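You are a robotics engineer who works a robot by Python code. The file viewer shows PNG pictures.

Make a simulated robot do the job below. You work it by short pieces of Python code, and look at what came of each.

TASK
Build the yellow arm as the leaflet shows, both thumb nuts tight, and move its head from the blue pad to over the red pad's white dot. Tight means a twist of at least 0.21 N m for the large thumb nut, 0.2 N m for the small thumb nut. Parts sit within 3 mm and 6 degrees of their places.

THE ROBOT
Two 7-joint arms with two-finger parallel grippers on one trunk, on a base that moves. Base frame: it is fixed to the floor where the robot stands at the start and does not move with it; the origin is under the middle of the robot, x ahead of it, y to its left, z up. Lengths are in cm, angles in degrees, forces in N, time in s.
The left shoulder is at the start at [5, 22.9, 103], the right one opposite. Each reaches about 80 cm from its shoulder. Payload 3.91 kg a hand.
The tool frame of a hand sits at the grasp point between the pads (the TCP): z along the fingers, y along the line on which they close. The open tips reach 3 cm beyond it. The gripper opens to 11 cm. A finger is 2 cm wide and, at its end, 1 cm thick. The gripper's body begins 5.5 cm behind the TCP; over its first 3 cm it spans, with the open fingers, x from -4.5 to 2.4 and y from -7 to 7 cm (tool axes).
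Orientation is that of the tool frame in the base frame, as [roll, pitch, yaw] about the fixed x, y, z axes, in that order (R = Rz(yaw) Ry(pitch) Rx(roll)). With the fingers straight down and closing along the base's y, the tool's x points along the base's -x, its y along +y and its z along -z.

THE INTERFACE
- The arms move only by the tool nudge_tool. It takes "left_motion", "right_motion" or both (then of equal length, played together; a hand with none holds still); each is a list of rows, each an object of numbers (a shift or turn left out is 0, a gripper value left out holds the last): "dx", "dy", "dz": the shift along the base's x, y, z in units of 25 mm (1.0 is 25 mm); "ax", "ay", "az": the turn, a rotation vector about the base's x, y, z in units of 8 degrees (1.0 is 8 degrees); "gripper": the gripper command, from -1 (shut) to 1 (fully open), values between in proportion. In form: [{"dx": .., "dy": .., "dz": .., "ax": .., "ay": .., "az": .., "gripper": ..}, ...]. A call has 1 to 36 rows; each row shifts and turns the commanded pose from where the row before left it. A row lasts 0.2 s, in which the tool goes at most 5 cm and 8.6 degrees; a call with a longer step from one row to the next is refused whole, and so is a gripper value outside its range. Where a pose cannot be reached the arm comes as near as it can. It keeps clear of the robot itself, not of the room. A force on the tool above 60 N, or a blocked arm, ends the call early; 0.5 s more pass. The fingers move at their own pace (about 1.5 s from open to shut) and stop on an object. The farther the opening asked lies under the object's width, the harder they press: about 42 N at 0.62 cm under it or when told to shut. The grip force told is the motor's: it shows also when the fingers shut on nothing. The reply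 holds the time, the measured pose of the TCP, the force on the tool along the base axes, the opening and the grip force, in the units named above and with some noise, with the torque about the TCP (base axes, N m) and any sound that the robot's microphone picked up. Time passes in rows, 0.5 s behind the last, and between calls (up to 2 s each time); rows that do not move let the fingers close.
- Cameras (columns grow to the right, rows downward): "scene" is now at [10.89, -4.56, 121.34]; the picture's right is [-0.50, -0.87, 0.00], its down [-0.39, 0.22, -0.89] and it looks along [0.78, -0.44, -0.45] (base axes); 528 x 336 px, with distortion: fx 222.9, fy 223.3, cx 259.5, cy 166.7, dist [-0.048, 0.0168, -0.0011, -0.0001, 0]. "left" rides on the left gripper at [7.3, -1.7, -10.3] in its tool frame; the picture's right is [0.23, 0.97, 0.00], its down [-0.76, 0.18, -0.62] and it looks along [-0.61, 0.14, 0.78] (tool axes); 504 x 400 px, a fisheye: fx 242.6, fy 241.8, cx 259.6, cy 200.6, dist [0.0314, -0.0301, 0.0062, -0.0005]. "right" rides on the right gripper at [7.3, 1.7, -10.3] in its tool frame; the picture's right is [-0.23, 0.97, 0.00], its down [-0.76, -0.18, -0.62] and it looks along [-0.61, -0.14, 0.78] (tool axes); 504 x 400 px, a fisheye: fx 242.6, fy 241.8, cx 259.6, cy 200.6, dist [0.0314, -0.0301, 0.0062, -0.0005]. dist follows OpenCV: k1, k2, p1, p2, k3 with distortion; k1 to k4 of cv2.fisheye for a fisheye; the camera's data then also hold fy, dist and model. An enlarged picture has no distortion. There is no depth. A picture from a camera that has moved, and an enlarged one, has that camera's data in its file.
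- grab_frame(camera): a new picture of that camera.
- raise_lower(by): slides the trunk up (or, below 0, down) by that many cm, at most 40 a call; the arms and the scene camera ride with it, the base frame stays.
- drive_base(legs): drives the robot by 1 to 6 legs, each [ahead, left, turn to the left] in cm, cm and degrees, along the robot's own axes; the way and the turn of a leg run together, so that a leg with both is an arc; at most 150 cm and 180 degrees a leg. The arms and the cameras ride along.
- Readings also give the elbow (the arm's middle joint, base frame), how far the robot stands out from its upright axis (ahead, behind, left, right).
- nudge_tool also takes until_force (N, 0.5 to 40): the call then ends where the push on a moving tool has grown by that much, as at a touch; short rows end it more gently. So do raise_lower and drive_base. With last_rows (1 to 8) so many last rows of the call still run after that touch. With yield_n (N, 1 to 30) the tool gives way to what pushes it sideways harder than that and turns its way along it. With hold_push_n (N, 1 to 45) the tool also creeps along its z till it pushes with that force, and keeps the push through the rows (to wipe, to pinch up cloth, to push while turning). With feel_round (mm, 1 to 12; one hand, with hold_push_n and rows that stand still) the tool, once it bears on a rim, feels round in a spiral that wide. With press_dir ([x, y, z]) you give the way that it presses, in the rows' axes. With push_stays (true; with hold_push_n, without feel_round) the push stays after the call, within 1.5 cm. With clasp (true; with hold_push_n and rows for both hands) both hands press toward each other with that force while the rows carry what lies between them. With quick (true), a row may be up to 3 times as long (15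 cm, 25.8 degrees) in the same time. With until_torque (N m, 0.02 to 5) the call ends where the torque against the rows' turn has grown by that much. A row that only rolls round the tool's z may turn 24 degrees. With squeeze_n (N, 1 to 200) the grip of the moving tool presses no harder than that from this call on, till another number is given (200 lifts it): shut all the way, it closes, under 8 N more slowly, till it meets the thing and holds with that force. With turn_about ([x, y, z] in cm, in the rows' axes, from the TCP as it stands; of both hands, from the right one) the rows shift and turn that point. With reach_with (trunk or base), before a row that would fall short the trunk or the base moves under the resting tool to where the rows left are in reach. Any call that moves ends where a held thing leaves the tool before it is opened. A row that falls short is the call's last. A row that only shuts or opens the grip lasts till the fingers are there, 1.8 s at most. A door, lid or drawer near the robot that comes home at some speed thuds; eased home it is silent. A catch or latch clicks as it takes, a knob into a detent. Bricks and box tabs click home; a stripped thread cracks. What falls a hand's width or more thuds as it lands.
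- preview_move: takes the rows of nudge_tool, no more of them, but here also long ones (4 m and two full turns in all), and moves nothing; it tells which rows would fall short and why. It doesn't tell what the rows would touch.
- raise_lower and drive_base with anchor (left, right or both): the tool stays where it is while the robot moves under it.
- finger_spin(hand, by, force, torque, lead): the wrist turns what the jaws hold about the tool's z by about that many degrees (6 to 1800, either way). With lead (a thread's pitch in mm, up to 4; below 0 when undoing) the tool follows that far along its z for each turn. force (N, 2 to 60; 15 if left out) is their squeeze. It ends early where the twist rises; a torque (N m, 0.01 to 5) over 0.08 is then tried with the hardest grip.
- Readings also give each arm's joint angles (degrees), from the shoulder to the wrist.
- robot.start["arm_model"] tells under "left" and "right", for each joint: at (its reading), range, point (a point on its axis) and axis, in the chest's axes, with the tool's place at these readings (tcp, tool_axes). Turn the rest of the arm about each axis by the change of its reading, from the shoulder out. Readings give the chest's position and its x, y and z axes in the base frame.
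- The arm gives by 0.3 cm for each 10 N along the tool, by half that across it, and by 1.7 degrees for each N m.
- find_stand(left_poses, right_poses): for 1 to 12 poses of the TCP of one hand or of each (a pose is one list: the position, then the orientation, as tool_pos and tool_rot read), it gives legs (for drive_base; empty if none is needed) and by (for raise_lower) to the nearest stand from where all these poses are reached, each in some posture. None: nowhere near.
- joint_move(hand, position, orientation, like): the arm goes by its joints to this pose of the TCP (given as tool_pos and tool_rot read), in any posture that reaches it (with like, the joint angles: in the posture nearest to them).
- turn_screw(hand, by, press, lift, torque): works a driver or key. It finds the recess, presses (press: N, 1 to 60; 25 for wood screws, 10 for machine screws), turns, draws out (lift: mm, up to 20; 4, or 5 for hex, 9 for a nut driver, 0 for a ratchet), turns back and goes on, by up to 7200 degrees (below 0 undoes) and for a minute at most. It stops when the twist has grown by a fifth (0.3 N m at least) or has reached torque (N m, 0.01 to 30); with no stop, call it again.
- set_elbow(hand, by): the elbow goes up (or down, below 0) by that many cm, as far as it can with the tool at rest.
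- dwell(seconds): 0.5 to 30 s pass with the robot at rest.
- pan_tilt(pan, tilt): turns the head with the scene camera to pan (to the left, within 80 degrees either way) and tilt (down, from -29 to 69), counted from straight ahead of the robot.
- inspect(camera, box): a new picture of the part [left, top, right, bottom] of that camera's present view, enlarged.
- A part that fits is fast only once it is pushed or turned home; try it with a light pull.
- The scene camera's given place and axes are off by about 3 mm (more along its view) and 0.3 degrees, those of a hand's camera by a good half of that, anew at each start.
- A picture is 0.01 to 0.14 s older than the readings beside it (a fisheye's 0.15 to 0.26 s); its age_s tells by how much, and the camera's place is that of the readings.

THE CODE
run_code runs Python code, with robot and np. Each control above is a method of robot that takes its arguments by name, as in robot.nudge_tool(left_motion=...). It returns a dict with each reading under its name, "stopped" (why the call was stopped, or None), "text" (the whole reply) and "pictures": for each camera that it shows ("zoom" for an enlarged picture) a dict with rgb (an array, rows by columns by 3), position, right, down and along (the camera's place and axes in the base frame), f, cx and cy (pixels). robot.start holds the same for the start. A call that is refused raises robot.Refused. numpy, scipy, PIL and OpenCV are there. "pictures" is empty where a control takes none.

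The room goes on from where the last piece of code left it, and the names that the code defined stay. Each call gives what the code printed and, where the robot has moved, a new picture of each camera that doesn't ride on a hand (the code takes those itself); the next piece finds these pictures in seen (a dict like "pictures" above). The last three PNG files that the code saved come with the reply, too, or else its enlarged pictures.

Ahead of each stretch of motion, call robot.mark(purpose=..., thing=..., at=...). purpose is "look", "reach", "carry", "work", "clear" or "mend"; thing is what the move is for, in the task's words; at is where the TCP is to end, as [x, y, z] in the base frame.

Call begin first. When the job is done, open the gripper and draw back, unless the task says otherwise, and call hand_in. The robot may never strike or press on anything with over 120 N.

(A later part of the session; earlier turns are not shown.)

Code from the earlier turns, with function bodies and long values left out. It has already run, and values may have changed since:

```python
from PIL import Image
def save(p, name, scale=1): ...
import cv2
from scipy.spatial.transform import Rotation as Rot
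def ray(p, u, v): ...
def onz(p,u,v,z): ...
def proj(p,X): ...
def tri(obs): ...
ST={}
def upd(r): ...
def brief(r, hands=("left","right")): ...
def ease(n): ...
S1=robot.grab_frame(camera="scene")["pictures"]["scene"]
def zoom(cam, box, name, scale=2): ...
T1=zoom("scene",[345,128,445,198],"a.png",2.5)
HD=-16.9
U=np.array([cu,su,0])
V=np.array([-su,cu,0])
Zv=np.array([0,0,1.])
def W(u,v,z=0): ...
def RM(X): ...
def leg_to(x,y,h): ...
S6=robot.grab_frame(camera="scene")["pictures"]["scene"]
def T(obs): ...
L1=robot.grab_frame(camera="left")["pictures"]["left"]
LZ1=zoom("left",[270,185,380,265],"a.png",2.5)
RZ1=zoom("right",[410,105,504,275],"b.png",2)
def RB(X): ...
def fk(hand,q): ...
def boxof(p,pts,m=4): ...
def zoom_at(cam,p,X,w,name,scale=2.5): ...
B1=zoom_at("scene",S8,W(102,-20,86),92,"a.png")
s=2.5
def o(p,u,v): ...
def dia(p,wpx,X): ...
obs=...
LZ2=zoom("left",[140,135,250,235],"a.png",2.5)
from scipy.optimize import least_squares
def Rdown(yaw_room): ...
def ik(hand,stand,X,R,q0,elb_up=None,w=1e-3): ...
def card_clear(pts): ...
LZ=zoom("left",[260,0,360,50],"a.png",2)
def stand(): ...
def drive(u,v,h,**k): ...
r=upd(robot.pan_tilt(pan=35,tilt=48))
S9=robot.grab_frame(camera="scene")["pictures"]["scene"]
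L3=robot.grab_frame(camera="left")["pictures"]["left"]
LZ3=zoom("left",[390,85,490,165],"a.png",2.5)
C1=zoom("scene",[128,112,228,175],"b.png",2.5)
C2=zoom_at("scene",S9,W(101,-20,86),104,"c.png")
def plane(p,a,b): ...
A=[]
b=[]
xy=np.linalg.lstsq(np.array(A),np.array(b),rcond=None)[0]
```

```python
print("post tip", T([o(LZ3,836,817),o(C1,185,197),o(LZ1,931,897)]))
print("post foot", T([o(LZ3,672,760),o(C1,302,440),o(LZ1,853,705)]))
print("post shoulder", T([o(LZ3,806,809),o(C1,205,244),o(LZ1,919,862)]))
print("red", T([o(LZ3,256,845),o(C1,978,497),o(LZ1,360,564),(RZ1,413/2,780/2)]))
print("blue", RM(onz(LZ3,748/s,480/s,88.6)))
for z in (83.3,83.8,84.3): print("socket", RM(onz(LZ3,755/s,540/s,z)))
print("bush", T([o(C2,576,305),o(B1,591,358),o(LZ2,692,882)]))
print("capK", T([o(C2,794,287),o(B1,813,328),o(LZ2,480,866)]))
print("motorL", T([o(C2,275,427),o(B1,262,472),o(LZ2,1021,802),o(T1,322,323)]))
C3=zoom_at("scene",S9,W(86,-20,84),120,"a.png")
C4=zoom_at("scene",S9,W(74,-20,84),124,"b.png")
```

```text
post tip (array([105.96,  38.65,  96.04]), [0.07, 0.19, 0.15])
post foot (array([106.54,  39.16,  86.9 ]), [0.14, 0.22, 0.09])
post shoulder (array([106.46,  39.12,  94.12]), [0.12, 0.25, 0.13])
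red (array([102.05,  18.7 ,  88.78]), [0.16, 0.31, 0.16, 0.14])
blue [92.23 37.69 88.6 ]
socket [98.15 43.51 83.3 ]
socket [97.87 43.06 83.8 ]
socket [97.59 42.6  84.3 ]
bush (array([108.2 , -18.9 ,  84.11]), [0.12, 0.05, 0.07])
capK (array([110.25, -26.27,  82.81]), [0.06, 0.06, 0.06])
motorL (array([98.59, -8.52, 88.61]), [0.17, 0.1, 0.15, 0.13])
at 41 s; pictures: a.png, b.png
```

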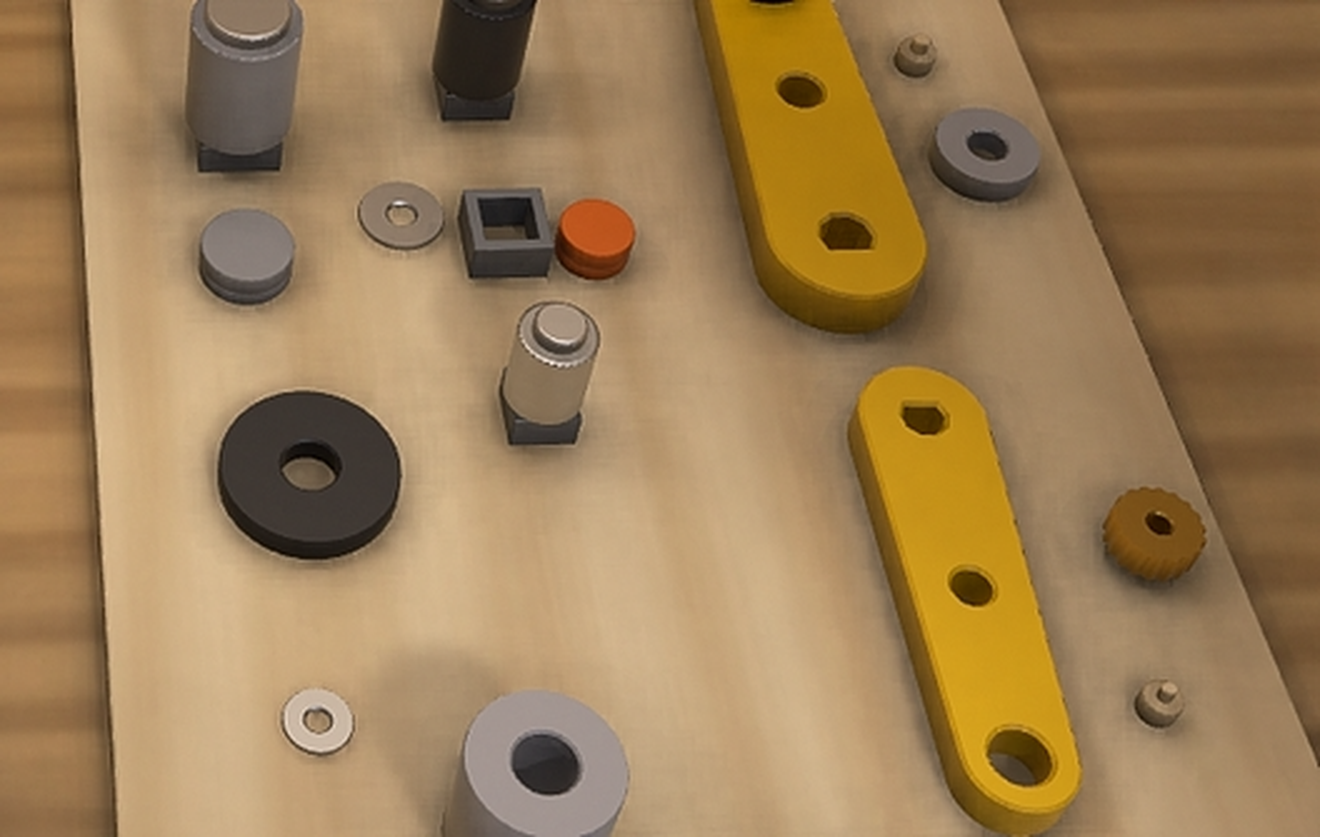

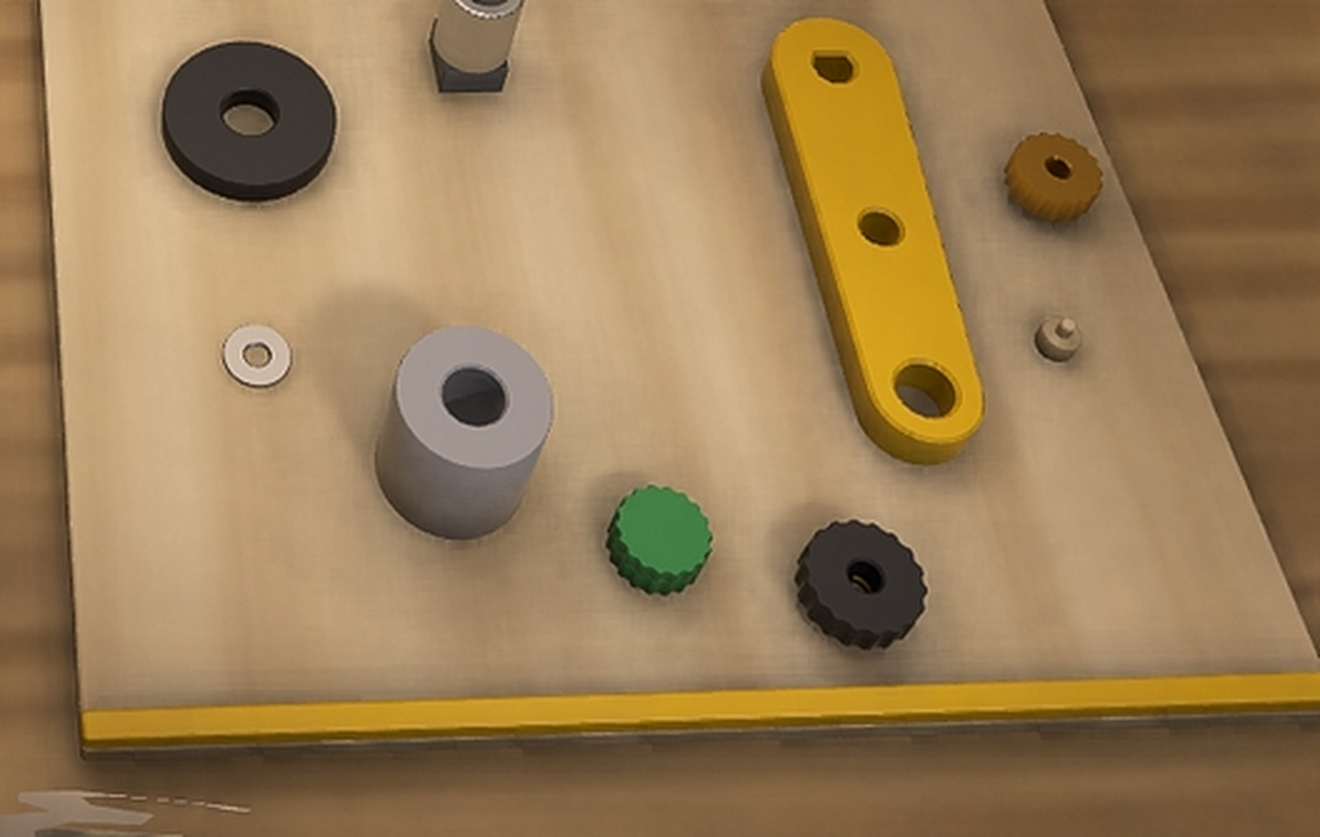

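```python
def tool(h="left"):
    return np.array(ST[h+"_tool_pos"],float), Rot.from_euler("xyz",ST[h+"_tool_rot"],degrees=True).as_matrix()
def az_now(h="left"):
    x=tool(h)[1][:,0]; return np.degrees(np.arctan2(x@V,x@U))
from scipy.interpolate import PchipInterpolator
def plan(wps, az=None, grip=None, vmax=3.6, turn=None, grip_at=(0.0,1.0), nmin=3, hand="left", R1=None, turn_at=(0,1)):
    """rows from the measured pose through room waypoints; az = final room azimuth of tool x; turn = signed turn if not the short way"""
    p0,R0_=tool(hand); pts=np.array([RM(p0)]+[np.array(w,float) for w in wps])
    d=np.r_[0,np.cumsum(np.maximum(np.linalg.norm(np.diff(pts,axis=0),axis=1),1e-6))]; L=d[-1]
    cur=PchipInterpolator(d,pts,axis=0) if len(pts)>2 else (lambda t: pts[0]+np.outer(np.atleast_1d(t)/L,pts[1]-pts[0]))
    a0=az_now(hand)
    if az is None: az=a0
    da=(az-a0+180)%360-180 if turn is None else turn
    if turn is not None: da=da+((az-a0-da+180)%360-180)
    Rt=Rdown(az) if R1 is None else R1
    tilt=Rot.from_matrix(Rt@(Rot.from_rotvec([0,0,np.radians(da)]).as_matrix()@R0_).T).as_rotvec()
    def prof(n):
        k=min(3,n//2); w=np.ones(n)
        for i in range(k): w[i]=w[n-1-i]=(i+1)/(k+1)
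        return np.r_[0,np.cumsum(w)]/w.sum()
    n=nmin
    while True:
        s_=prof(n); X=np.array(cur(s_*L)); sa=np.clip((s_-turn_at[0])/(turn_at[1]-turn_at[0]),0,1)
        if np.linalg.norm(np.diff(X,axis=0),axis=1).max()<=vmax and np.abs(np.diff(sa)*da).max()<=8.3: break
        n+=1
    Rs=[Rot.from_rotvec(tilt*a)*Rot.from_rotvec([0,0,np.radians(da)*b]) for a,b in zip(s_,sa)]
    rows=[]; g0=ST[hand+"_width"]
    for i in range(n):
        dx=W(*(X[i+1]-X[i]))/2.5; rv=np.degrees((Rs[i+1]*Rs[i].inv()).as_rotvec())/8
        row=dict(dx=dx[0],dy=dx[1],dz=dx[2],ax=rv[0],ay=rv[1],az=rv[2])
        if grip is not None and s_[i+1]>=grip_at[0]: row["gripper"]=float(np.clip(grip/5.5-1,-1,1))
        rows.append({k:float(v) for k,v in row.items()})
    return rows
def state(r=None,hand="left"):
    p,R=tool(hand); tl=np.degrees(np.arccos(np.clip(-R[2,2],-1,1)))
    u,v,h,zc=stand(); _,_,pts=fk(hand,ST[hand+"_joint angles"]); Rc=np.array(ST["chest axes"]).T; c=np.array(ST["chest position"])
    pts=np.array([RM(c+Rc@k) for k in pts])
    print("t %.1f"%ST["clock"],"tcp",RM(p),"az %.1f tilt %.1f"%(az_now(hand),tl),"w",ST[hand+"_width"],"g",ST[hand+"_finger_force"],"F",RM(ST[hand+"_wrist_force"]),"M",RM(ST[hand+"_moment"]))
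    print("    j",ST[hand+"_joint angles"],"elb",RM(ST[hand+"_elbow"]).round(1),"card %.1f"%card_clear(pts),"stand",stand().round(1))
    if r is not None:
        known=("clock","left_","right_","trunk travel","robot x","stands out","chest ","head pan")
        for l in r["text"].splitlines():
            if not l.startswith(known): print("  >>",l)
def run(rows,hand="left",**k):
    r=None
    for i in range(0,len(rows),36):
        r=upd(robot.nudge_tool(**{hand+"_motion":rows[i:i+36]},**k))
        if r["stopped"]: break
    state(r,hand); return r
def go(wps,az=None,grip=None,until=None,**k):
    rows=plan(wps,az,grip,**k)
    return run(rows,**({"until_force":until} if until else {}))
r=drive(34.0,0,-62); state(r)
```

```text
leg [  0.3  -0.7 -26.4] stand [ 34.1   -0.32 -62.   127.87] None
t 43.0 tcp [ 51.42 -35.56 143.28] az 118.0 tilt 0.1 w 11.01 g 0.0 F [ 0.88 -0.15  0.4 ] M [ 0.03 -0.01  0.02]
    j [137.7, 4.3, -94.8, 62.4, -45.9, 109.9, -115.7] elb [ 66.7 -12.6 151. ] card 31.2 stand [ 34.1  -0.3 -62.  127.9]
  >> stops so far: 1
at 43 s; pictures: scene
```

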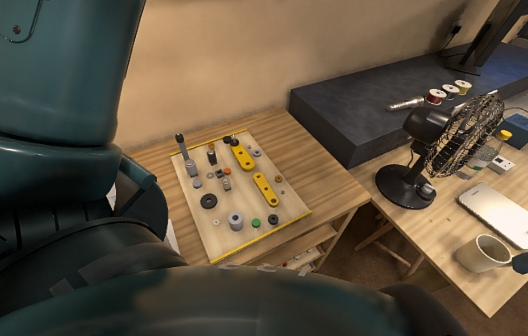

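```python
robot.mark(purpose="reach", thing="large grey motor", at=list(W(98.5,-8.5,88.8)))
rows=plan([(72,-26,122),(89,-15,104)],az=5,grip=6.0,turn=-113)
print(len(rows),robot.preview_move(left_motion=rows)["text"])
r=run(rows)
def grab(name="left.png",scale=2):
    p=robot.grab_frame(camera="left")["pictures"]["left"]
    if name: save(p,name,scale)
    return p
H1=grab()
```

```text
20 left hand would fall short: row 11, 12, 13, 14, 15, 16, 17, 18, 19, 20 (row 11: joint 6, 7 at its end (1 is at the shoulder); short by 2.7 cm and 5.0 degrees; another posture of the arm reaches the last pose; with reach_with the robot looks for a place from which the rows are in reach)
t 46.1 tcp [ 71.23 -26.41 122.69] az 60.4 tilt 0.1 w 5.95 g 0.1 F [ 0.02 -0.41  0.3 ] M [0.02 0.03 0.  ]
    j [88.6, 47.2, -62.6, 110.3, -81.1, 115.1, -172.4] elb [ 85.8  -3.6 128.9] card 21.0 stand [ 34.1  -0.3 -62.  128.3]
  >> left hand out of reach, approached as far as the arm can: row 11 (row 11: joint 6, 7 at its end (1 is at the shoulder); short by 2.8 cm and 6.0 degrees)
  >> left joints allow a turn about the tool's z of: [0.0, -350.0]
  >> stops so far: 1
at 46 s; pictures: scene, left.png
```

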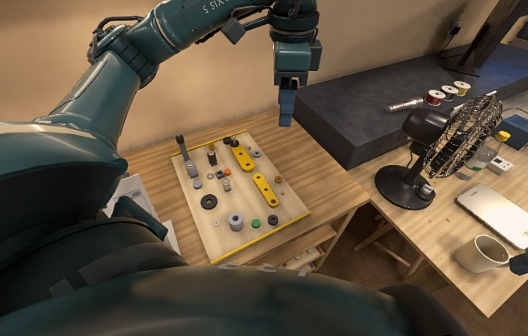

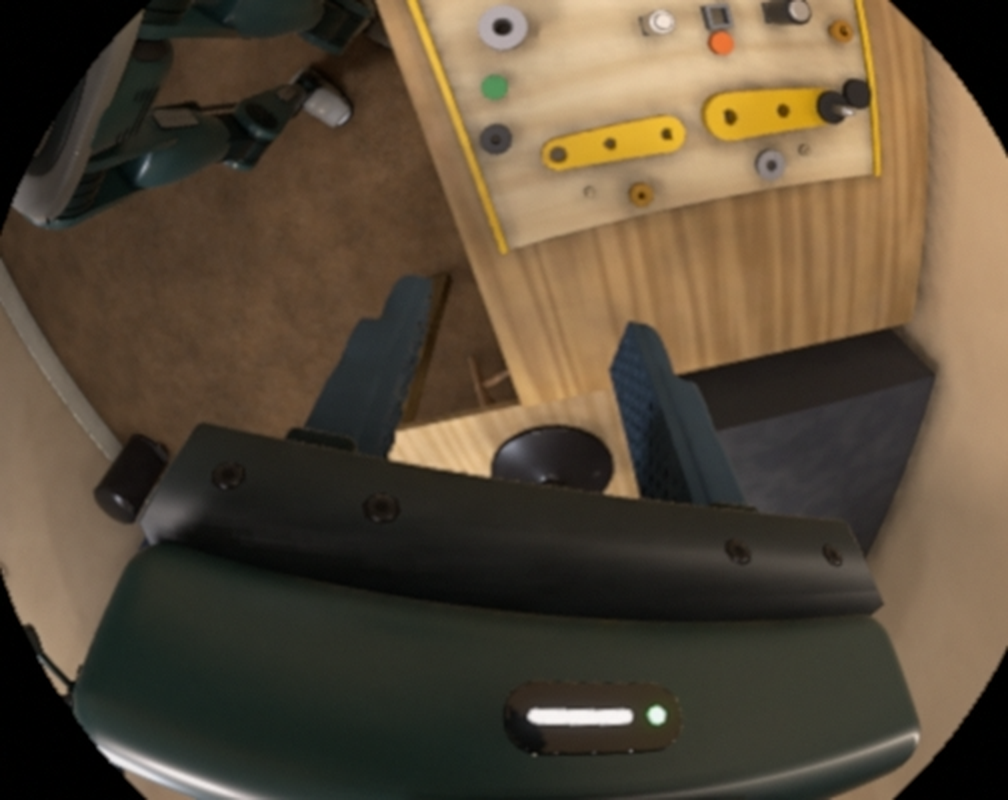

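```python
def go(wps,az=None,grip=None,until=None,**k):
    rows=plan(wps,az,grip,**k)
    t=robot.preview_move(left_motion=rows[:36])["text"]
    if "every row is in reach" not in t: raise RuntimeError(t)
    return run(rows,**({"until_force":until} if until else {}))
HZ0=zoom("left",[230,0,450,130],"b.png",2.5)
r=go([(84,-18,110),(95,-11,101)],az=270,turn=210,grip=6.0)
H1=grab()
```

```text
t 52.2 tcp [ 94.83 -11.23 101.29] az -90.0 tilt 0.2 w 5.95 g 0.0 F [ 0.43 -0.39  0.  ] M [-0.02 -0.01 -0.02]
    j [71.3, 85.3, -84.6, 98.5, -93.4, 77.1, -14.5] elb [ 85.6  16.8 127.2] card 18.3 stand [ 34.1  -0.3 -62.  128.4]
  >> left joints allow a turn about the tool's z of: [150.0, -180.0]
  >> stops so far: 1
at 52 s; pictures: scene, b.png, left.png
```

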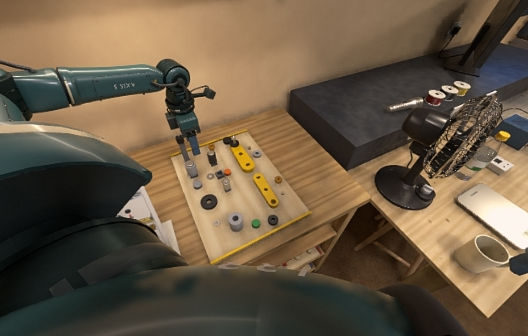

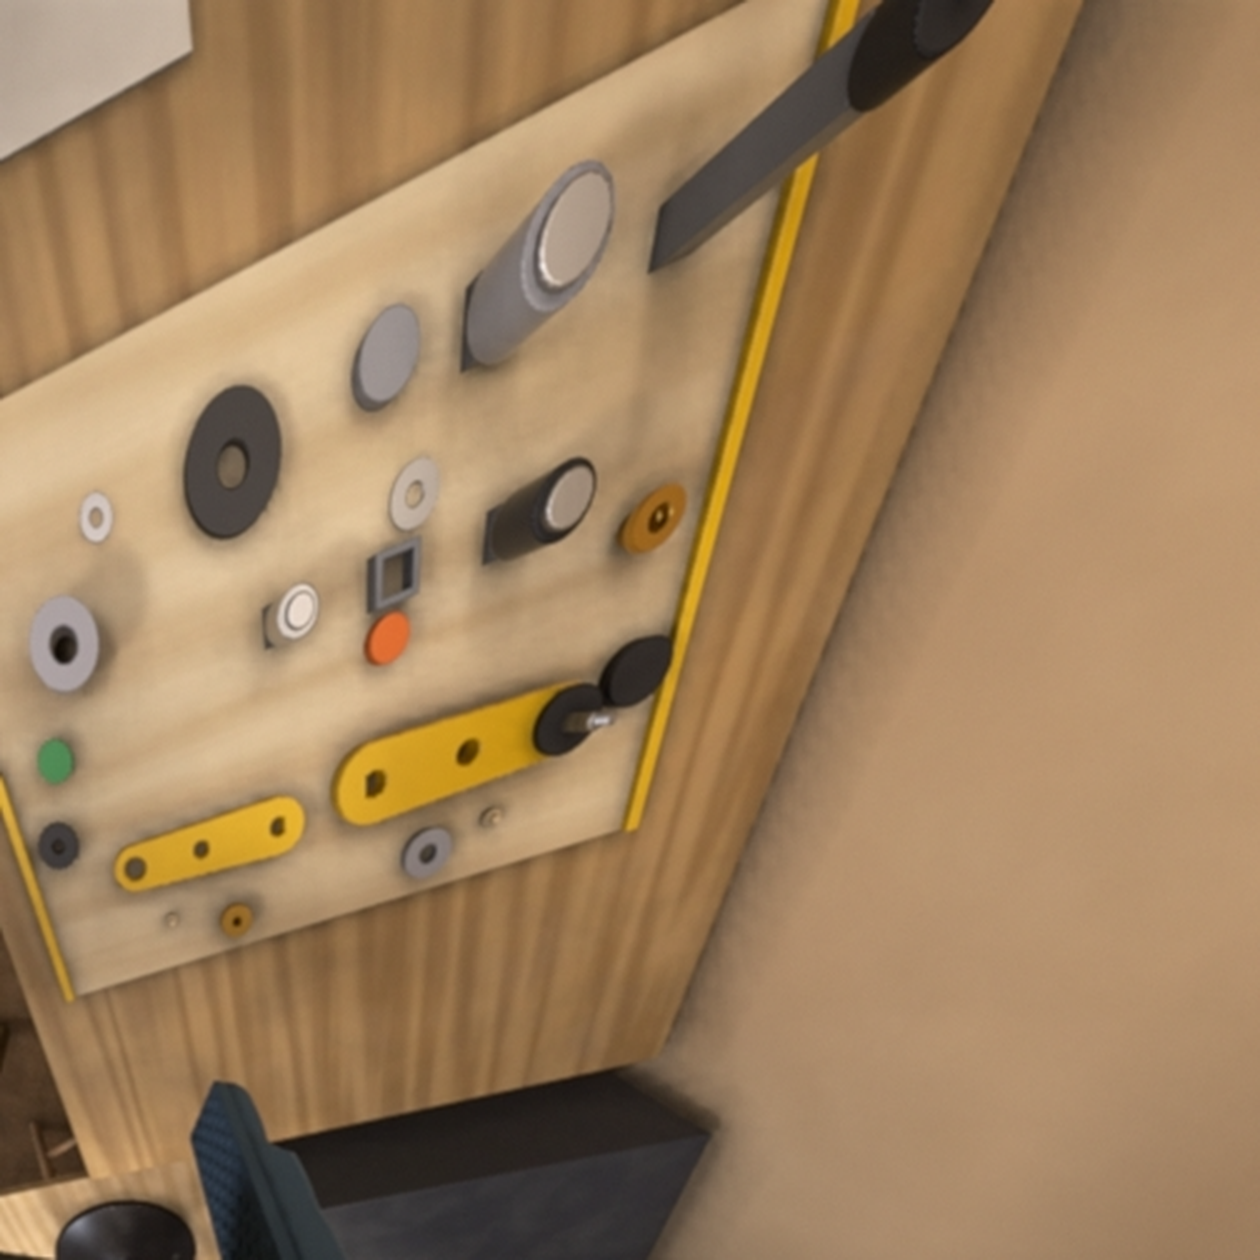

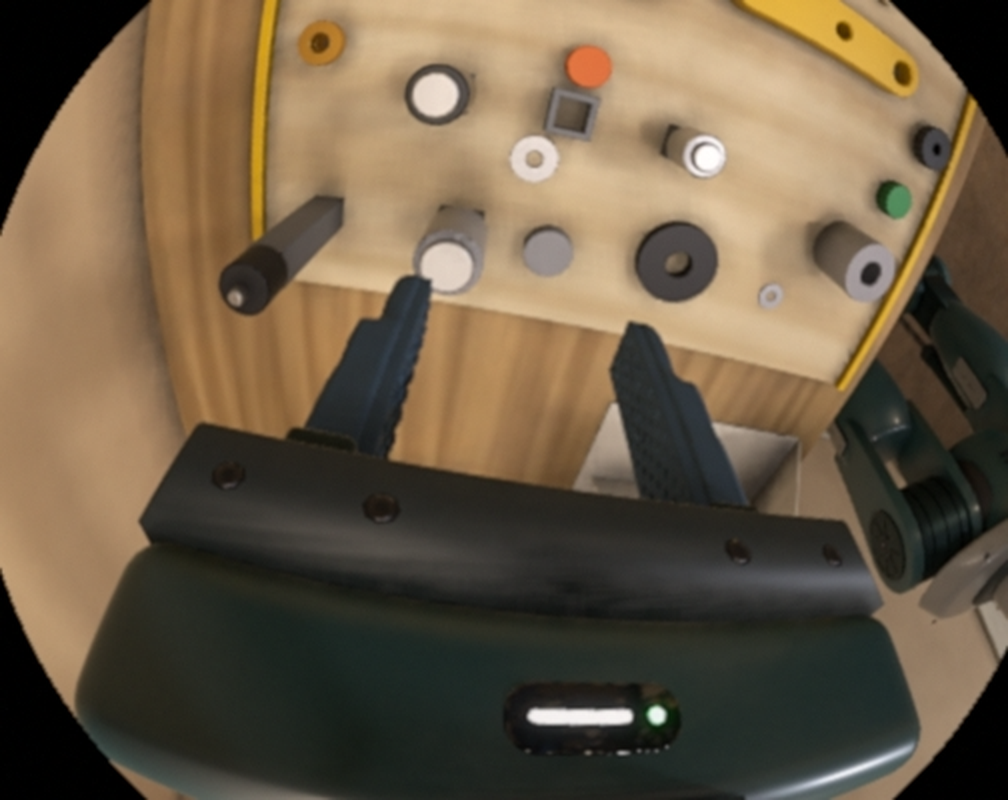

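```python
from scipy import ndimage as ndi
CAL=np.zeros(6)   # hand camera correction: shift (cm) and turn (rad) in the camera's own axes
def campose(p,cal=None):
    Rc=np.array([p["right"],p["down"],p["along"]],float); c=np.array(p["position"],float)
    if p.get("hand"):
        cal=CAL if cal is None else cal
        c=c+Rc.T@cal[:3]; Rc=Rot.from_rotvec(cal[3:]).as_matrix().T@Rc
    return c,Rc
RW=np.array([U,V,Zv])
def projN(p,Xr,cal=None):
    c,Rc=campose(p,cal); C=(np.atleast_2d(Xr)@RW-c)@Rc.T
    fx=p["f"]; fy=p.get("fy",fx); m=p.get("model")
    if m=="fisheye":
        r=np.maximum(np.hypot(C[:,0],C[:,1]),1e-9); t=np.arctan2(r,C[:,2]); k=p["dist"]
        td=t*(1+k[0]*t**2+k[1]*t**4+k[2]*t**6+k[3]*t**8); x=td*C[:,0]/r; y=td*C[:,1]/r
    else:
        x,y=C[:,0]/C[:,2],C[:,1]/C[:,2]
        if m=="radial":
            k1,k2,p1,p2,k3=p["dist"]; r2=x*x+y*y; s_=1+k1*r2+k2*r2*r2
            x,y=x*s_+2*p1*x*y+p2*(r2+2*x*x), y*s_+p1*(r2+2*y*y)+2*p2*x*y
    return np.column_stack([p["cx"]+fx*x,p["cy"]+fy*y])
def rayR(p,u,v,cal=None):
    c,Rc=campose(p,cal); q=dict(p); q.update(position=c,right=Rc[0],down=Rc[1],along=Rc[2])
    o_,d=ray(q,u,v); return RW@o_,RW@d
def onzR(p,u,v,z,cal=None):
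    o_,d=rayR(p,u,v,cal); return o_+d*(z-o_[2])/d[2]
def samp(p,Xr):
    uv=projN(p,Xr); im=p["rgb"].astype(np.float32)
    return np.stack([ndi.map_coordinates(im[...,k],[uv[:,1],uv[:,0]],order=1,mode="constant") for k in range(3)],-1)
def ortho(p,c,half,n=420):
    # seen from above: +u up, +v left
    g=np.linspace(half,-half,n); uu,vv=np.meshgrid(c[0]+g,c[1]+g,indexing="ij")
    return samp(p,np.column_stack([uu.ravel(),vv.ravel(),np.full(uu.size,c[2])])).reshape(n,n,3)
def fitc(p,c,r,win=0.35,arc=None,fixr=False,iters=3):
    c=np.array(c,float); A=np.radians(np.arange(0,360,4.) if arc is None else np.concatenate([np.arange(a,b,3.) for a,b in arc]))
    D=np.column_stack([np.cos(A),np.sin(A),0*A])
    for it in range(iters):
        rr=np.arange(r-win,r+win,0.01); X=c+rr[None,:,None]*D[:,None,:]
        I=samp(p,X.reshape(-1,3)).reshape(len(A),len(rr),3); I=np.sqrt(I+4)
        G=np.linalg.norm(ndi.gaussian_filter1d(I,2,axis=1,order=1),axis=2)
        k=G.argmax(1); E=X[np.arange(len(A)),k]
        f=lambda x:(np.hypot(E[:,0]-x[0],E[:,1]-x[1])-(r if fixr else x[2]))
        sol=least_squares(f,[c[0],c[1],r],loss="cauchy",f_scale=0.02)
        c[:2]=sol.x[:2]; r=r if fixr else sol.x[2]; res=f(sol.x); win=max(win*0.5,0.08)
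    return c,r,float(np.mean(np.abs(res)<0.03))
def tile(p,c,r=None,half=None,n=420,label="",extra=()):
    half=half or r*1.6; im=ortho(p,c,half,n); im=(255*(np.clip(im,0,255)/255)**0.75).astype(np.uint8).copy(); k=(n-1)/2/half
    def px(X): return ((n-1)/2-(X[1]-c[1])*k,(n-1)/2-(X[0]-c[0])*k)
    for cc,rr in ([(c,r)] if r else [])+list(extra):
        for a in np.radians(np.arange(0,360,10)):
            x,y=px([cc[0]+rr*np.cos(a),cc[1]+rr*np.sin(a)]); cv2.circle(im,(int(round(x)),int(round(y))),1,(0,255,0),-1)
        x,y=px(cc); cv2.drawMarker(im,(int(round(x)),int(round(y))),(255,0,0),cv2.MARKER_CROSS,9)
    cv2.putText(im,label,(4,16),cv2.FONT_HERSHEY_SIMPLEX,0.5,(255,255,0),1); return im
def sheet(ts,name,cols=3):
    while len(ts)%cols and len(ts)>cols: ts=ts+[np.zeros_like(ts[0])]
    Image.fromarray(np.vstack([np.hstack(ts[i:i+cols]) for i in range(0,len(ts),cols)])).save(name)
def toolcam():
    p,R=tool(); return dict(position=p+R@np.array([7.3,-1.7,-10.3]))
def grab(name="left.png",scale=2):
    p=robot.grab_frame(camera="left")["pictures"]["left"]; p["hand"]=True; p["tool"]=tool()
    if name: save(p,name,scale)
    return p
def hz(full,X,size,name=None,scale=2):
    """enlarged hand picture round room point X, about size cm across"""
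    X=np.array(X,float); u,v=projN(full,X)[0]; d=np.linalg.norm(W(*X)-full["position"]); w=max(size/d*242,84)
    b=np.array([u-w/2,v-w/2,u+w/2,v+w/2]); b[[0,2]]+=max(0,-b[0])-max(0,b[2]-504); b[[1,3]]+=max(0,-b[1])-max(0,b[3]-400)
    p=robot.inspect(camera="left",box=[int(round(x)) for x in b])["pictures"]["zoom"]; p["hand"]=True; p["tool"]=tool()
    if name: save(p,name,scale)
    return p
for p in (H1,HZ0,LZ1,LZ2,LZ3,L1,L3): p["hand"]=True
TOP={"motorL":((98.55,-8.5,88.65),1.25),"motorM":((100.45,-16.7,88.05),0.97),"motorS":((87.1,-16.95,87.05),0.62),"capG":((93.0,-8.45,83.55),1.45),"capO":((93.55,-19.7,83.5),1.15),"washL":((94.9,-13.65,82.72),1.33),"washS":((76.8,-9.26,82.72),1.0),"disc":((84.75,-9.73,83.42),2.7),"bush":((108.1,-18.9,84.2),1.3)}
OBS=[]; ts=[]
for k,(c,r_) in TOP.items():
    p=hz(H1,c,4*r_); cc,rr,q=fitc(p,c,r_,win=0.45); print(k,cc,round(rr,3),round(q,2)); ts.append(tile(p,cc,rr,label=k)); OBS.append((k,p,projN(p,cc)[0],rr,cc[2]))
sheet(ts,"a.png")
```

```text
motorL [98.54 -8.57 88.65] 1.162 0.39
motorM [100.2  -16.77  88.05] 1.237 0.53
motorS [ 86.42 -17.05  87.05] 0.863 0.58
capG [92.83 -8.63 83.55] 1.49 0.44
capO [ 93.23 -19.73  83.5 ] 0.868 0.33
washL [ 94.45 -13.65  82.72] 1.386 1.0
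washS [76.38 -9.4  82.72] 0.778 0.42
disc [84.34 -9.93 83.42] 2.678 0.57
bush [107.56 -18.69  84.2 ] 1.313 0.82
at 52 s; pictures: a.png
```

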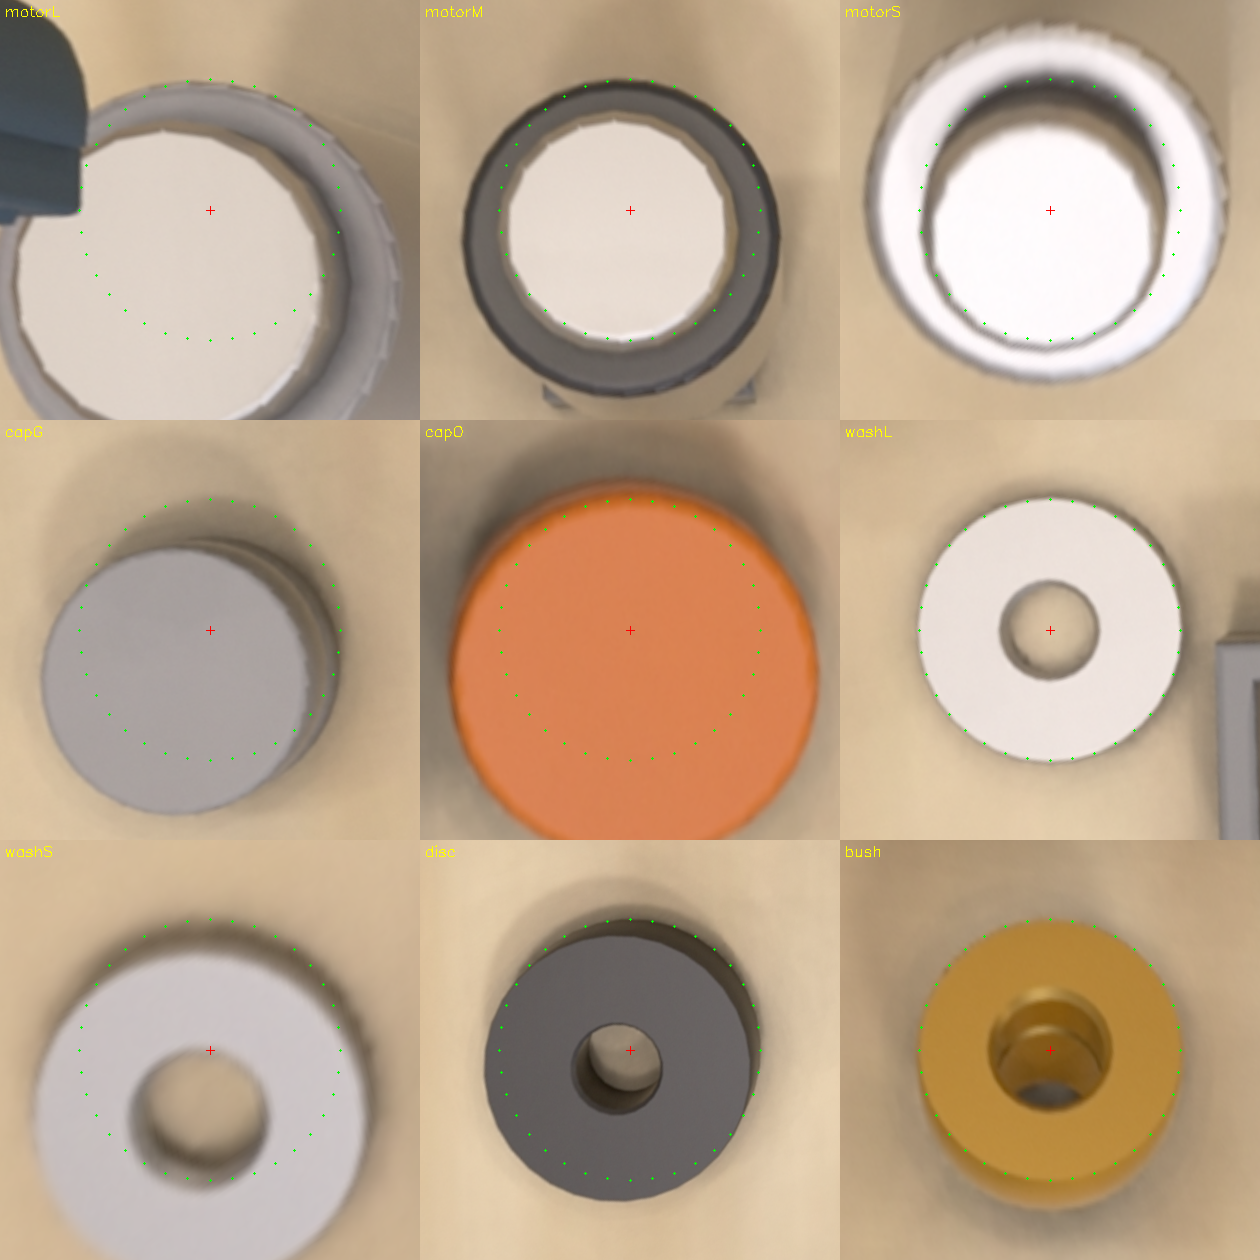

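```python
def fitf(p,c,r,rin=0.0,thr=0.55,arc=None,iters=3,inward=False):
    """outline of a flat face: first change of colour going out from radius rin (or going in from rin, for a hole)"""
    c=np.array(c,float); A=np.radians(np.arange(0,360,4.) if arc is None else np.concatenate([np.arange(a,b,3.) for a,b in arc]))
    D=np.column_stack([np.cos(A),np.sin(A),0*A])
    for it in range(iters):
        r0=rin if rin else 0.3*r
        rr=np.arange(r0,r*1.5+0.4,0.008) if not inward else np.arange(r0,0,-0.008)
        X=c+rr[None,:,None]*D[:,None,:]
        I=np.sqrt(samp(p,X.reshape(-1,3)).reshape(len(A),len(rr),3)+4); I=ndi.gaussian_filter1d(I,1.5,axis=1)
        ref=np.median(I[:,:8].reshape(-1,3),axis=0); dv=np.linalg.norm(I-ref,axis=2)/np.sqrt(3)
        G=np.linalg.norm(np.gradient(I,axis=1),axis=2); E=[]
        for i in range(len(A)):
            if dv[i,0]>thr: continue
            k=np.argmax(dv[i]>thr)
            if k==0: continue
            while k+1<len(rr) and G[i,k+1]>G[i,k]: k+=1
            while k>0 and G[i,k-1]>G[i,k]: k-=1
            E.append(X[i,k])
        E=np.array(E)
        if len(E)<6: return c,r,0.0
        f=lambda x:(np.hypot(E[:,0]-x[0],E[:,1]-x[1])-x[2])
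        sol=least_squares(f,[c[0],c[1],r],loss="soft_l1",f_scale=0.05); sol=least_squares(f,sol.x,loss="cauchy",f_scale=0.02)
        c[:2]=sol.x[:2]; r=sol.x[2]; res=f(sol.x)
    return c,r,float(np.sum(np.abs(res)<0.035)/len(A))
RIN={"washL":0.95,"washS":0.7,"disc":1.7,"bush":0.95}
O1={k:p for k,p,*_ in OBS}
OBS=[]; ts=[]
for k,(c,r_) in TOP.items():
    for nm,p,off in (("H1",O1[k],(-0.5,0,0)),("HZ0",HZ0,(0,0,0)),("LZ2",LZ2,(0,0,0)),("C",C2 if c[0]>90 else C3,(0,0,0))):
        uv=projN(p,c)[0]
        if not(10<uv[0]<p["rgb"].shape[1]-10 and 10<uv[1]<p["rgb"].shape[0]-10): continue
        cc,rr,q=fitf(p,np.array(c)+off,r_,RIN.get(k,0)); print(k,nm,cc,round(rr,3),round(q,2)); ts.append(tile(p,cc,rr,label=k+nm,n=210))
        if q>0.5: OBS.append((k,p,projN(p,cc)[0],rr,nm))
sheet(ts,"a.png",6)
```

```text
motorL H1 [97.88 -8.22 88.65] 1.339 0.93
motorL HZ0 [98.62 -8.51 88.65] 1.257 0.6
motorL LZ2 [98.9  -8.52 88.65] 1.255 0.47
motorL C [98.48 -8.59 88.65] 1.283 0.56
motorM H1 [ 99.99 -16.65  88.05] 1.028 0.96
motorM HZ0 [100.63 -16.78  88.05] 0.982 0.47
motorM LZ2 [100.9  -16.79  88.05] 0.956 0.32
motorM C [100.46 -16.78  88.05] 0.99 0.66
motorS H1 [ 86.25 -17.    87.05] 0.72 1.0
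motorS HZ0 [ 86.92 -17.05  87.05] 0.68 0.74
motorS LZ2 [ 87.19 -17.01  87.05] 0.721 0.87
motorS C [ 87.06 -17.02  87.05] 0.662 0.7
capG H1 [92.24 -8.24 83.55] 1.498 0.91
capG HZ0 [92.9  -8.47 83.55] 1.453 0.72
capG LZ2 [93.22 -8.43 83.55] 1.507 0.74
capG C [92.85 -8.49 83.55] 1.437 0.86
capO H1 [ 92.9  -19.74  83.5 ] 1.166 0.78
capO HZ0 [ 93.48 -19.82  83.5 ] 1.181 0.48
capO LZ2 [ 93.77 -19.8   83.5 ] 1.177 0.79
capO C [ 93.58 -19.78  83.5 ] 1.114 0.58
washL H1 [ 94.45 -13.65  82.72] 1.388 1.0
washL HZ0 [ 94.96 -13.83  82.72] 1.332 0.63
washL LZ2 [ 95.16 -13.74  82.72] 1.367 0.56
washL C [ 94.79 -13.69  82.72] 1.363 0.67
washS H1 [75.97 -9.34 82.72] 0.982 1.0
washS HZ0 [76.65 -9.35 82.72] 0.93 0.81
washS LZ2 [76.85 -9.28 82.72] 0.968 0.99
washS C [76.68 -9.35 82.72] 0.955 0.88
disc H1 [83.95 -9.67 83.42] 2.715 0.99
disc HZ0 [84.63 -9.79 83.42] 2.668 0.62
disc LZ2 [84.83 -9.72 83.42] 2.678 0.86
disc C [84.54 -9.76 83.42] 2.597 0.9
bush H1 [107.55 -18.7   84.2 ] 1.313 0.8
bush HZ0 [108.02 -18.91  84.2 ] 1.239 0.43
bush LZ2 [108.15 -18.9   84.2 ] 1.342 0.31
bush C [107.9  -18.86  84.2 ] 1.261 0.53
at 52 s; pictures: a.png
```

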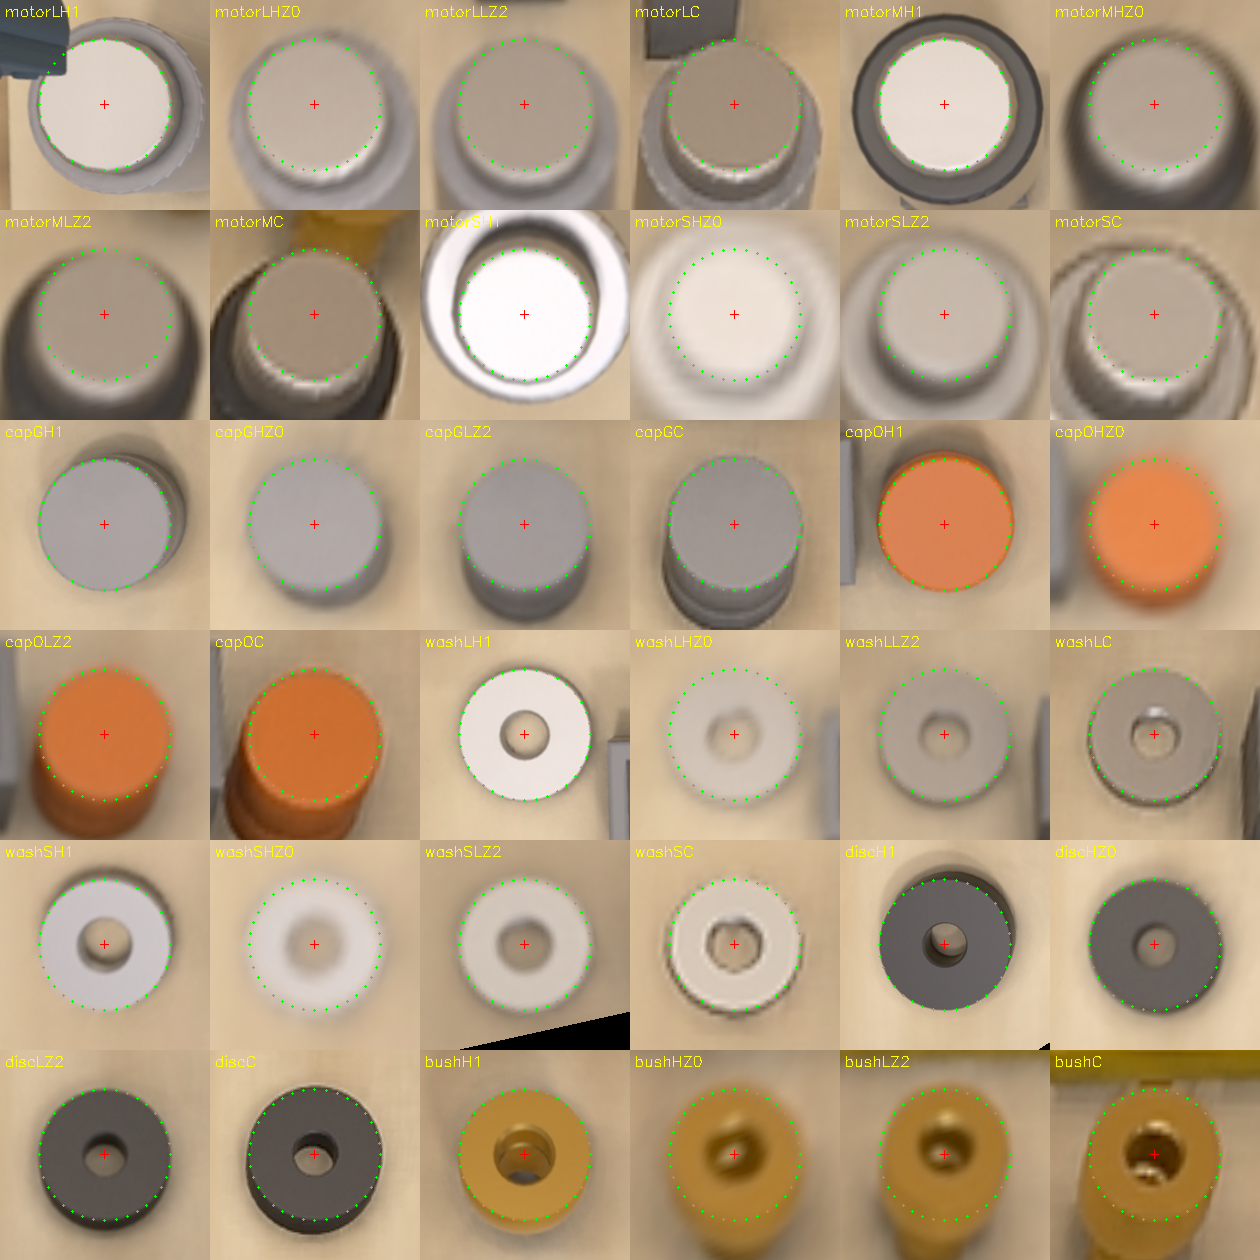

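```python
def TF(Xt,tl=None):
    p,R=tl or tool(); return RM(p+R@np.array(Xt,float))
def mark_on(p,pts,name,scale=2.5):
    im=Image.fromarray(p["rgb"]).resize((int(p["rgb"].shape[1]*scale),int(p["rgb"].shape[0]*scale)),Image.LANCZOS); im=np.array(im)
    im=(255*(im/255.)**0.7).astype(np.uint8)
    for X in pts:
        u,v=(projN(p,X)[0]+0.5)*scale-0.5; cv2.drawMarker(im,(int(u),int(v)),(255,0,0),cv2.MARKER_CROSS,14)
    Image.fromarray(im).save(name)
w2=ST["left_width"]/2
Fa=hz(H1,TF([0,-w2,2.2]),3); Fb=hz(H1,TF([0,w2,2.2]),3)
mark_on(Fa,[TF([x,-w2,3]) for x in(-1,0,1)],"a.png",2); mark_on(Fb,[TF([x,w2,3]) for x in(-1,0,1)],"b.png",2)
state()
```

```text
t 52.2 tcp [ 94.83 -11.23 101.29] az -90.0 tilt 0.2 w 5.95 g 0.0 F [ 0.43 -0.39  0.  ] M [-0.02 -0.01 -0.02]
    j [71.3, 85.3, -84.6, 98.5, -93.4, 77.1, -14.5] elb [ 85.6  16.8 127.2] card 18.3 stand [ 34.1  -0.3 -62.  128.4]
at 52 s; pictures: a.png, b.png
```

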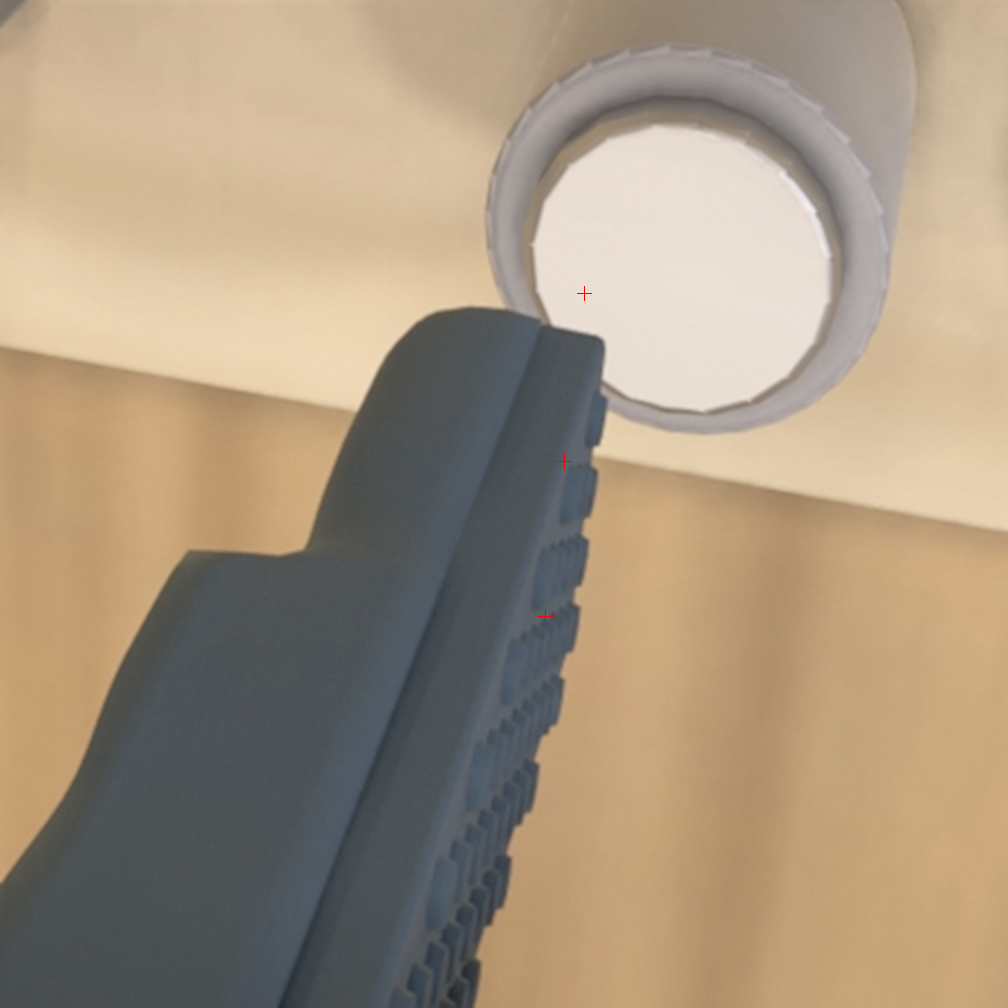

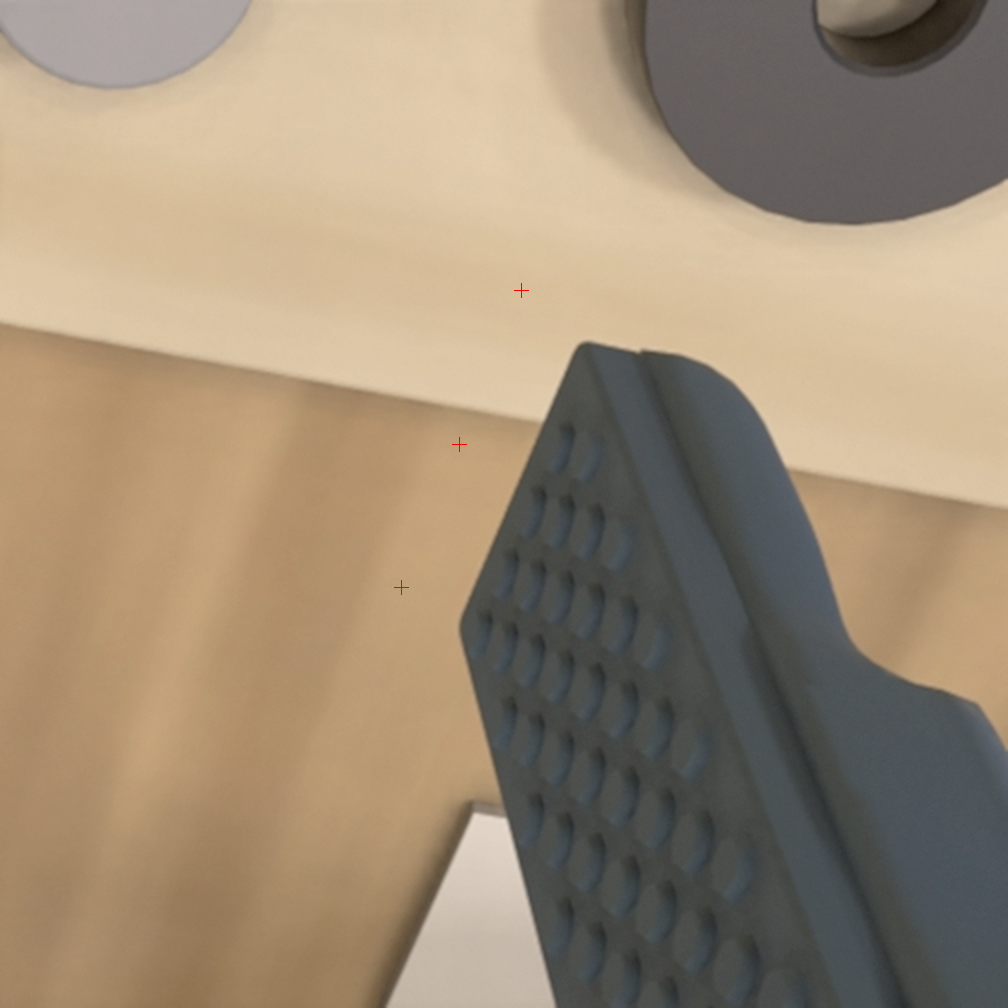

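```python
FOBS=[(Fa,(604/2-.25,339/2-.25),(1,-1),w2),(Fb,(583/2-.25,341/2-.25),(1,1),w2),(Fb,(459/2-.25,628/2-.25),(-1,1),w2)]
def projC(p,X,cal,cs):
    if p.get("hand"): return projN(p,X,cal)[0]
    q=dict(p); q["hand"]=True; return projN(q,X,cs)[0]
SOBS=[]
for k,(ob,_) in obs.items():
    if k in TOP:
        for p,u_,v_ in ob:
            if not (k=="washS" and p is T1): SOBS.append((k,p,np.array([u_-.3,v_-.3]),None,"man"))
PT={k:np.array(v[0]) for k,v in TOP.items()}
def bundle(ob,show=True):
    global CAL,CS
    keys=sorted({k for k,*_ in ob})
    def f(x):
        cal,cs,a,e,zt=x[:6],x[6:12],x[12],x[13],x[14]; R_=list(cal[:3]/0.2)+list(cal[3:]/np.radians(0.2))+list(cs[:3]/0.35)+list(cs[3:]/np.radians(0.3))+[(a-1)/0.1,(e-0.05)/0.1,(zt-3)/0.04]
        for k,p,uv,_,nm in ob:
            X=x[15+3*keys.index(k):][:3]; d=np.linalg.norm(W(*X)-p["position"])
            sig=np.hypot(0.015/d*p["f"],0.8 if nm!="man" else 1.2) if p.get("hand") else np.hypot(0.05/d*p["f"],1.0)
            R_+=list((projC(p,X,cal,cs)-uv)/sig)
        for p,uv,(sx,sy),w_ in FOBS:
            R_+=list((projN(p,TF([sx*a,sy*(w_+e),zt],p["tool"]),cal)[0]-uv)/2.0)
        return np.array(R_)
    x0=np.r_[CAL,np.zeros(6),1,0.05,3,np.concatenate([PT[k] for k in keys])]
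    sol=least_squares(f,x0,loss="soft_l1",x_scale="jac"); x=sol.x
    sd=np.sqrt(np.diag(np.linalg.inv(sol.jac.T@sol.jac)))
    CAL=x[:6].copy(); CS=x[6:12].copy()
    print("hand",x[:3],np.degrees(x[3:6]),"sd",sd[:3],np.degrees(sd[3:6])); print("scene",x[6:9],np.degrees(x[9:12]),"finger",x[12:15],"rms",np.sqrt(np.mean(sol.fun**2)))
    for i,k in enumerate(keys):
        PT[k]=x[15+3*i:][:3].copy()
        if show: print(k,PT[k],sd[15+3*i:][:3],[(nm,*np.round(projC(p,PT[k],CAL,CS)-uv,1)) for kk,p,uv,_,nm in ob if kk==k and p.get("hand")])
np.set_printoptions(legacy='1.25',precision=2,suppress=True,linewidth=170)
bundle(OBS+SOBS)
```

```text
hand [-0.25 -0.28  0.15] [-0.06  0.05  0.24] sd [0.02 0.03 0.11] [0.08 0.05 0.08]
scene [-0.02  0.12 -0.43] [ 0.17  0.09 -0.05] finger [0.98 0.08 2.99] rms 0.5512410053093283
bush [107.23 -18.78  85.11] [0.11 0.05 0.28] [('H1', 0.1, -0.1)]
capG [92.57 -8.58 84.06] [0.03 0.04 0.13] [('H1', -0.1, -0.1), ('HZ0', 0.0, -0.2), ('LZ2', 0.5, -0.9)]
capO [ 93.17 -19.77  84.  ] [0.03 0.04 0.14] [('H1', 0.3, -0.6), ('LZ2', 0.9, 0.4)]
disc [84.42 -9.87 83.79] [0.03 0.04 0.12] [('H1', -0.2, 0.5), ('HZ0', -0.1, 0.4), ('LZ2', -0.3, -0.2)]
motorL [98.06 -8.64 89.17] [0.03 0.06 0.13] [('H1', -0.3, 0.2), ('HZ0', -0.8, 0.0)]
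motorM [100.07 -16.79  88.57] [0.03 0.05 0.16] [('H1', 0.1, -0.3)]
motorS [ 86.73 -17.07  87.48] [0.03 0.03 0.12] [('H1', 0.0, 0.2), ('HZ0', 0.6, 0.2), ('LZ2', -0.0, 0.6)]
washL [ 94.67 -13.81  83.05] [0.03 0.04 0.14] [('H1', 0.2, -0.2), ('HZ0', 0.1, -0.5), ('LZ2', 0.8, 0.2)]
washS [76.53 -9.47 83.02] [0.04 0.04 0.13] [('H1', -0.5, 1.0), ('HZ0', -0.1, 1.0), ('LZ2', -1.1, -0.7)]
at 52 s; pictures: none, as the robot has not moved
```

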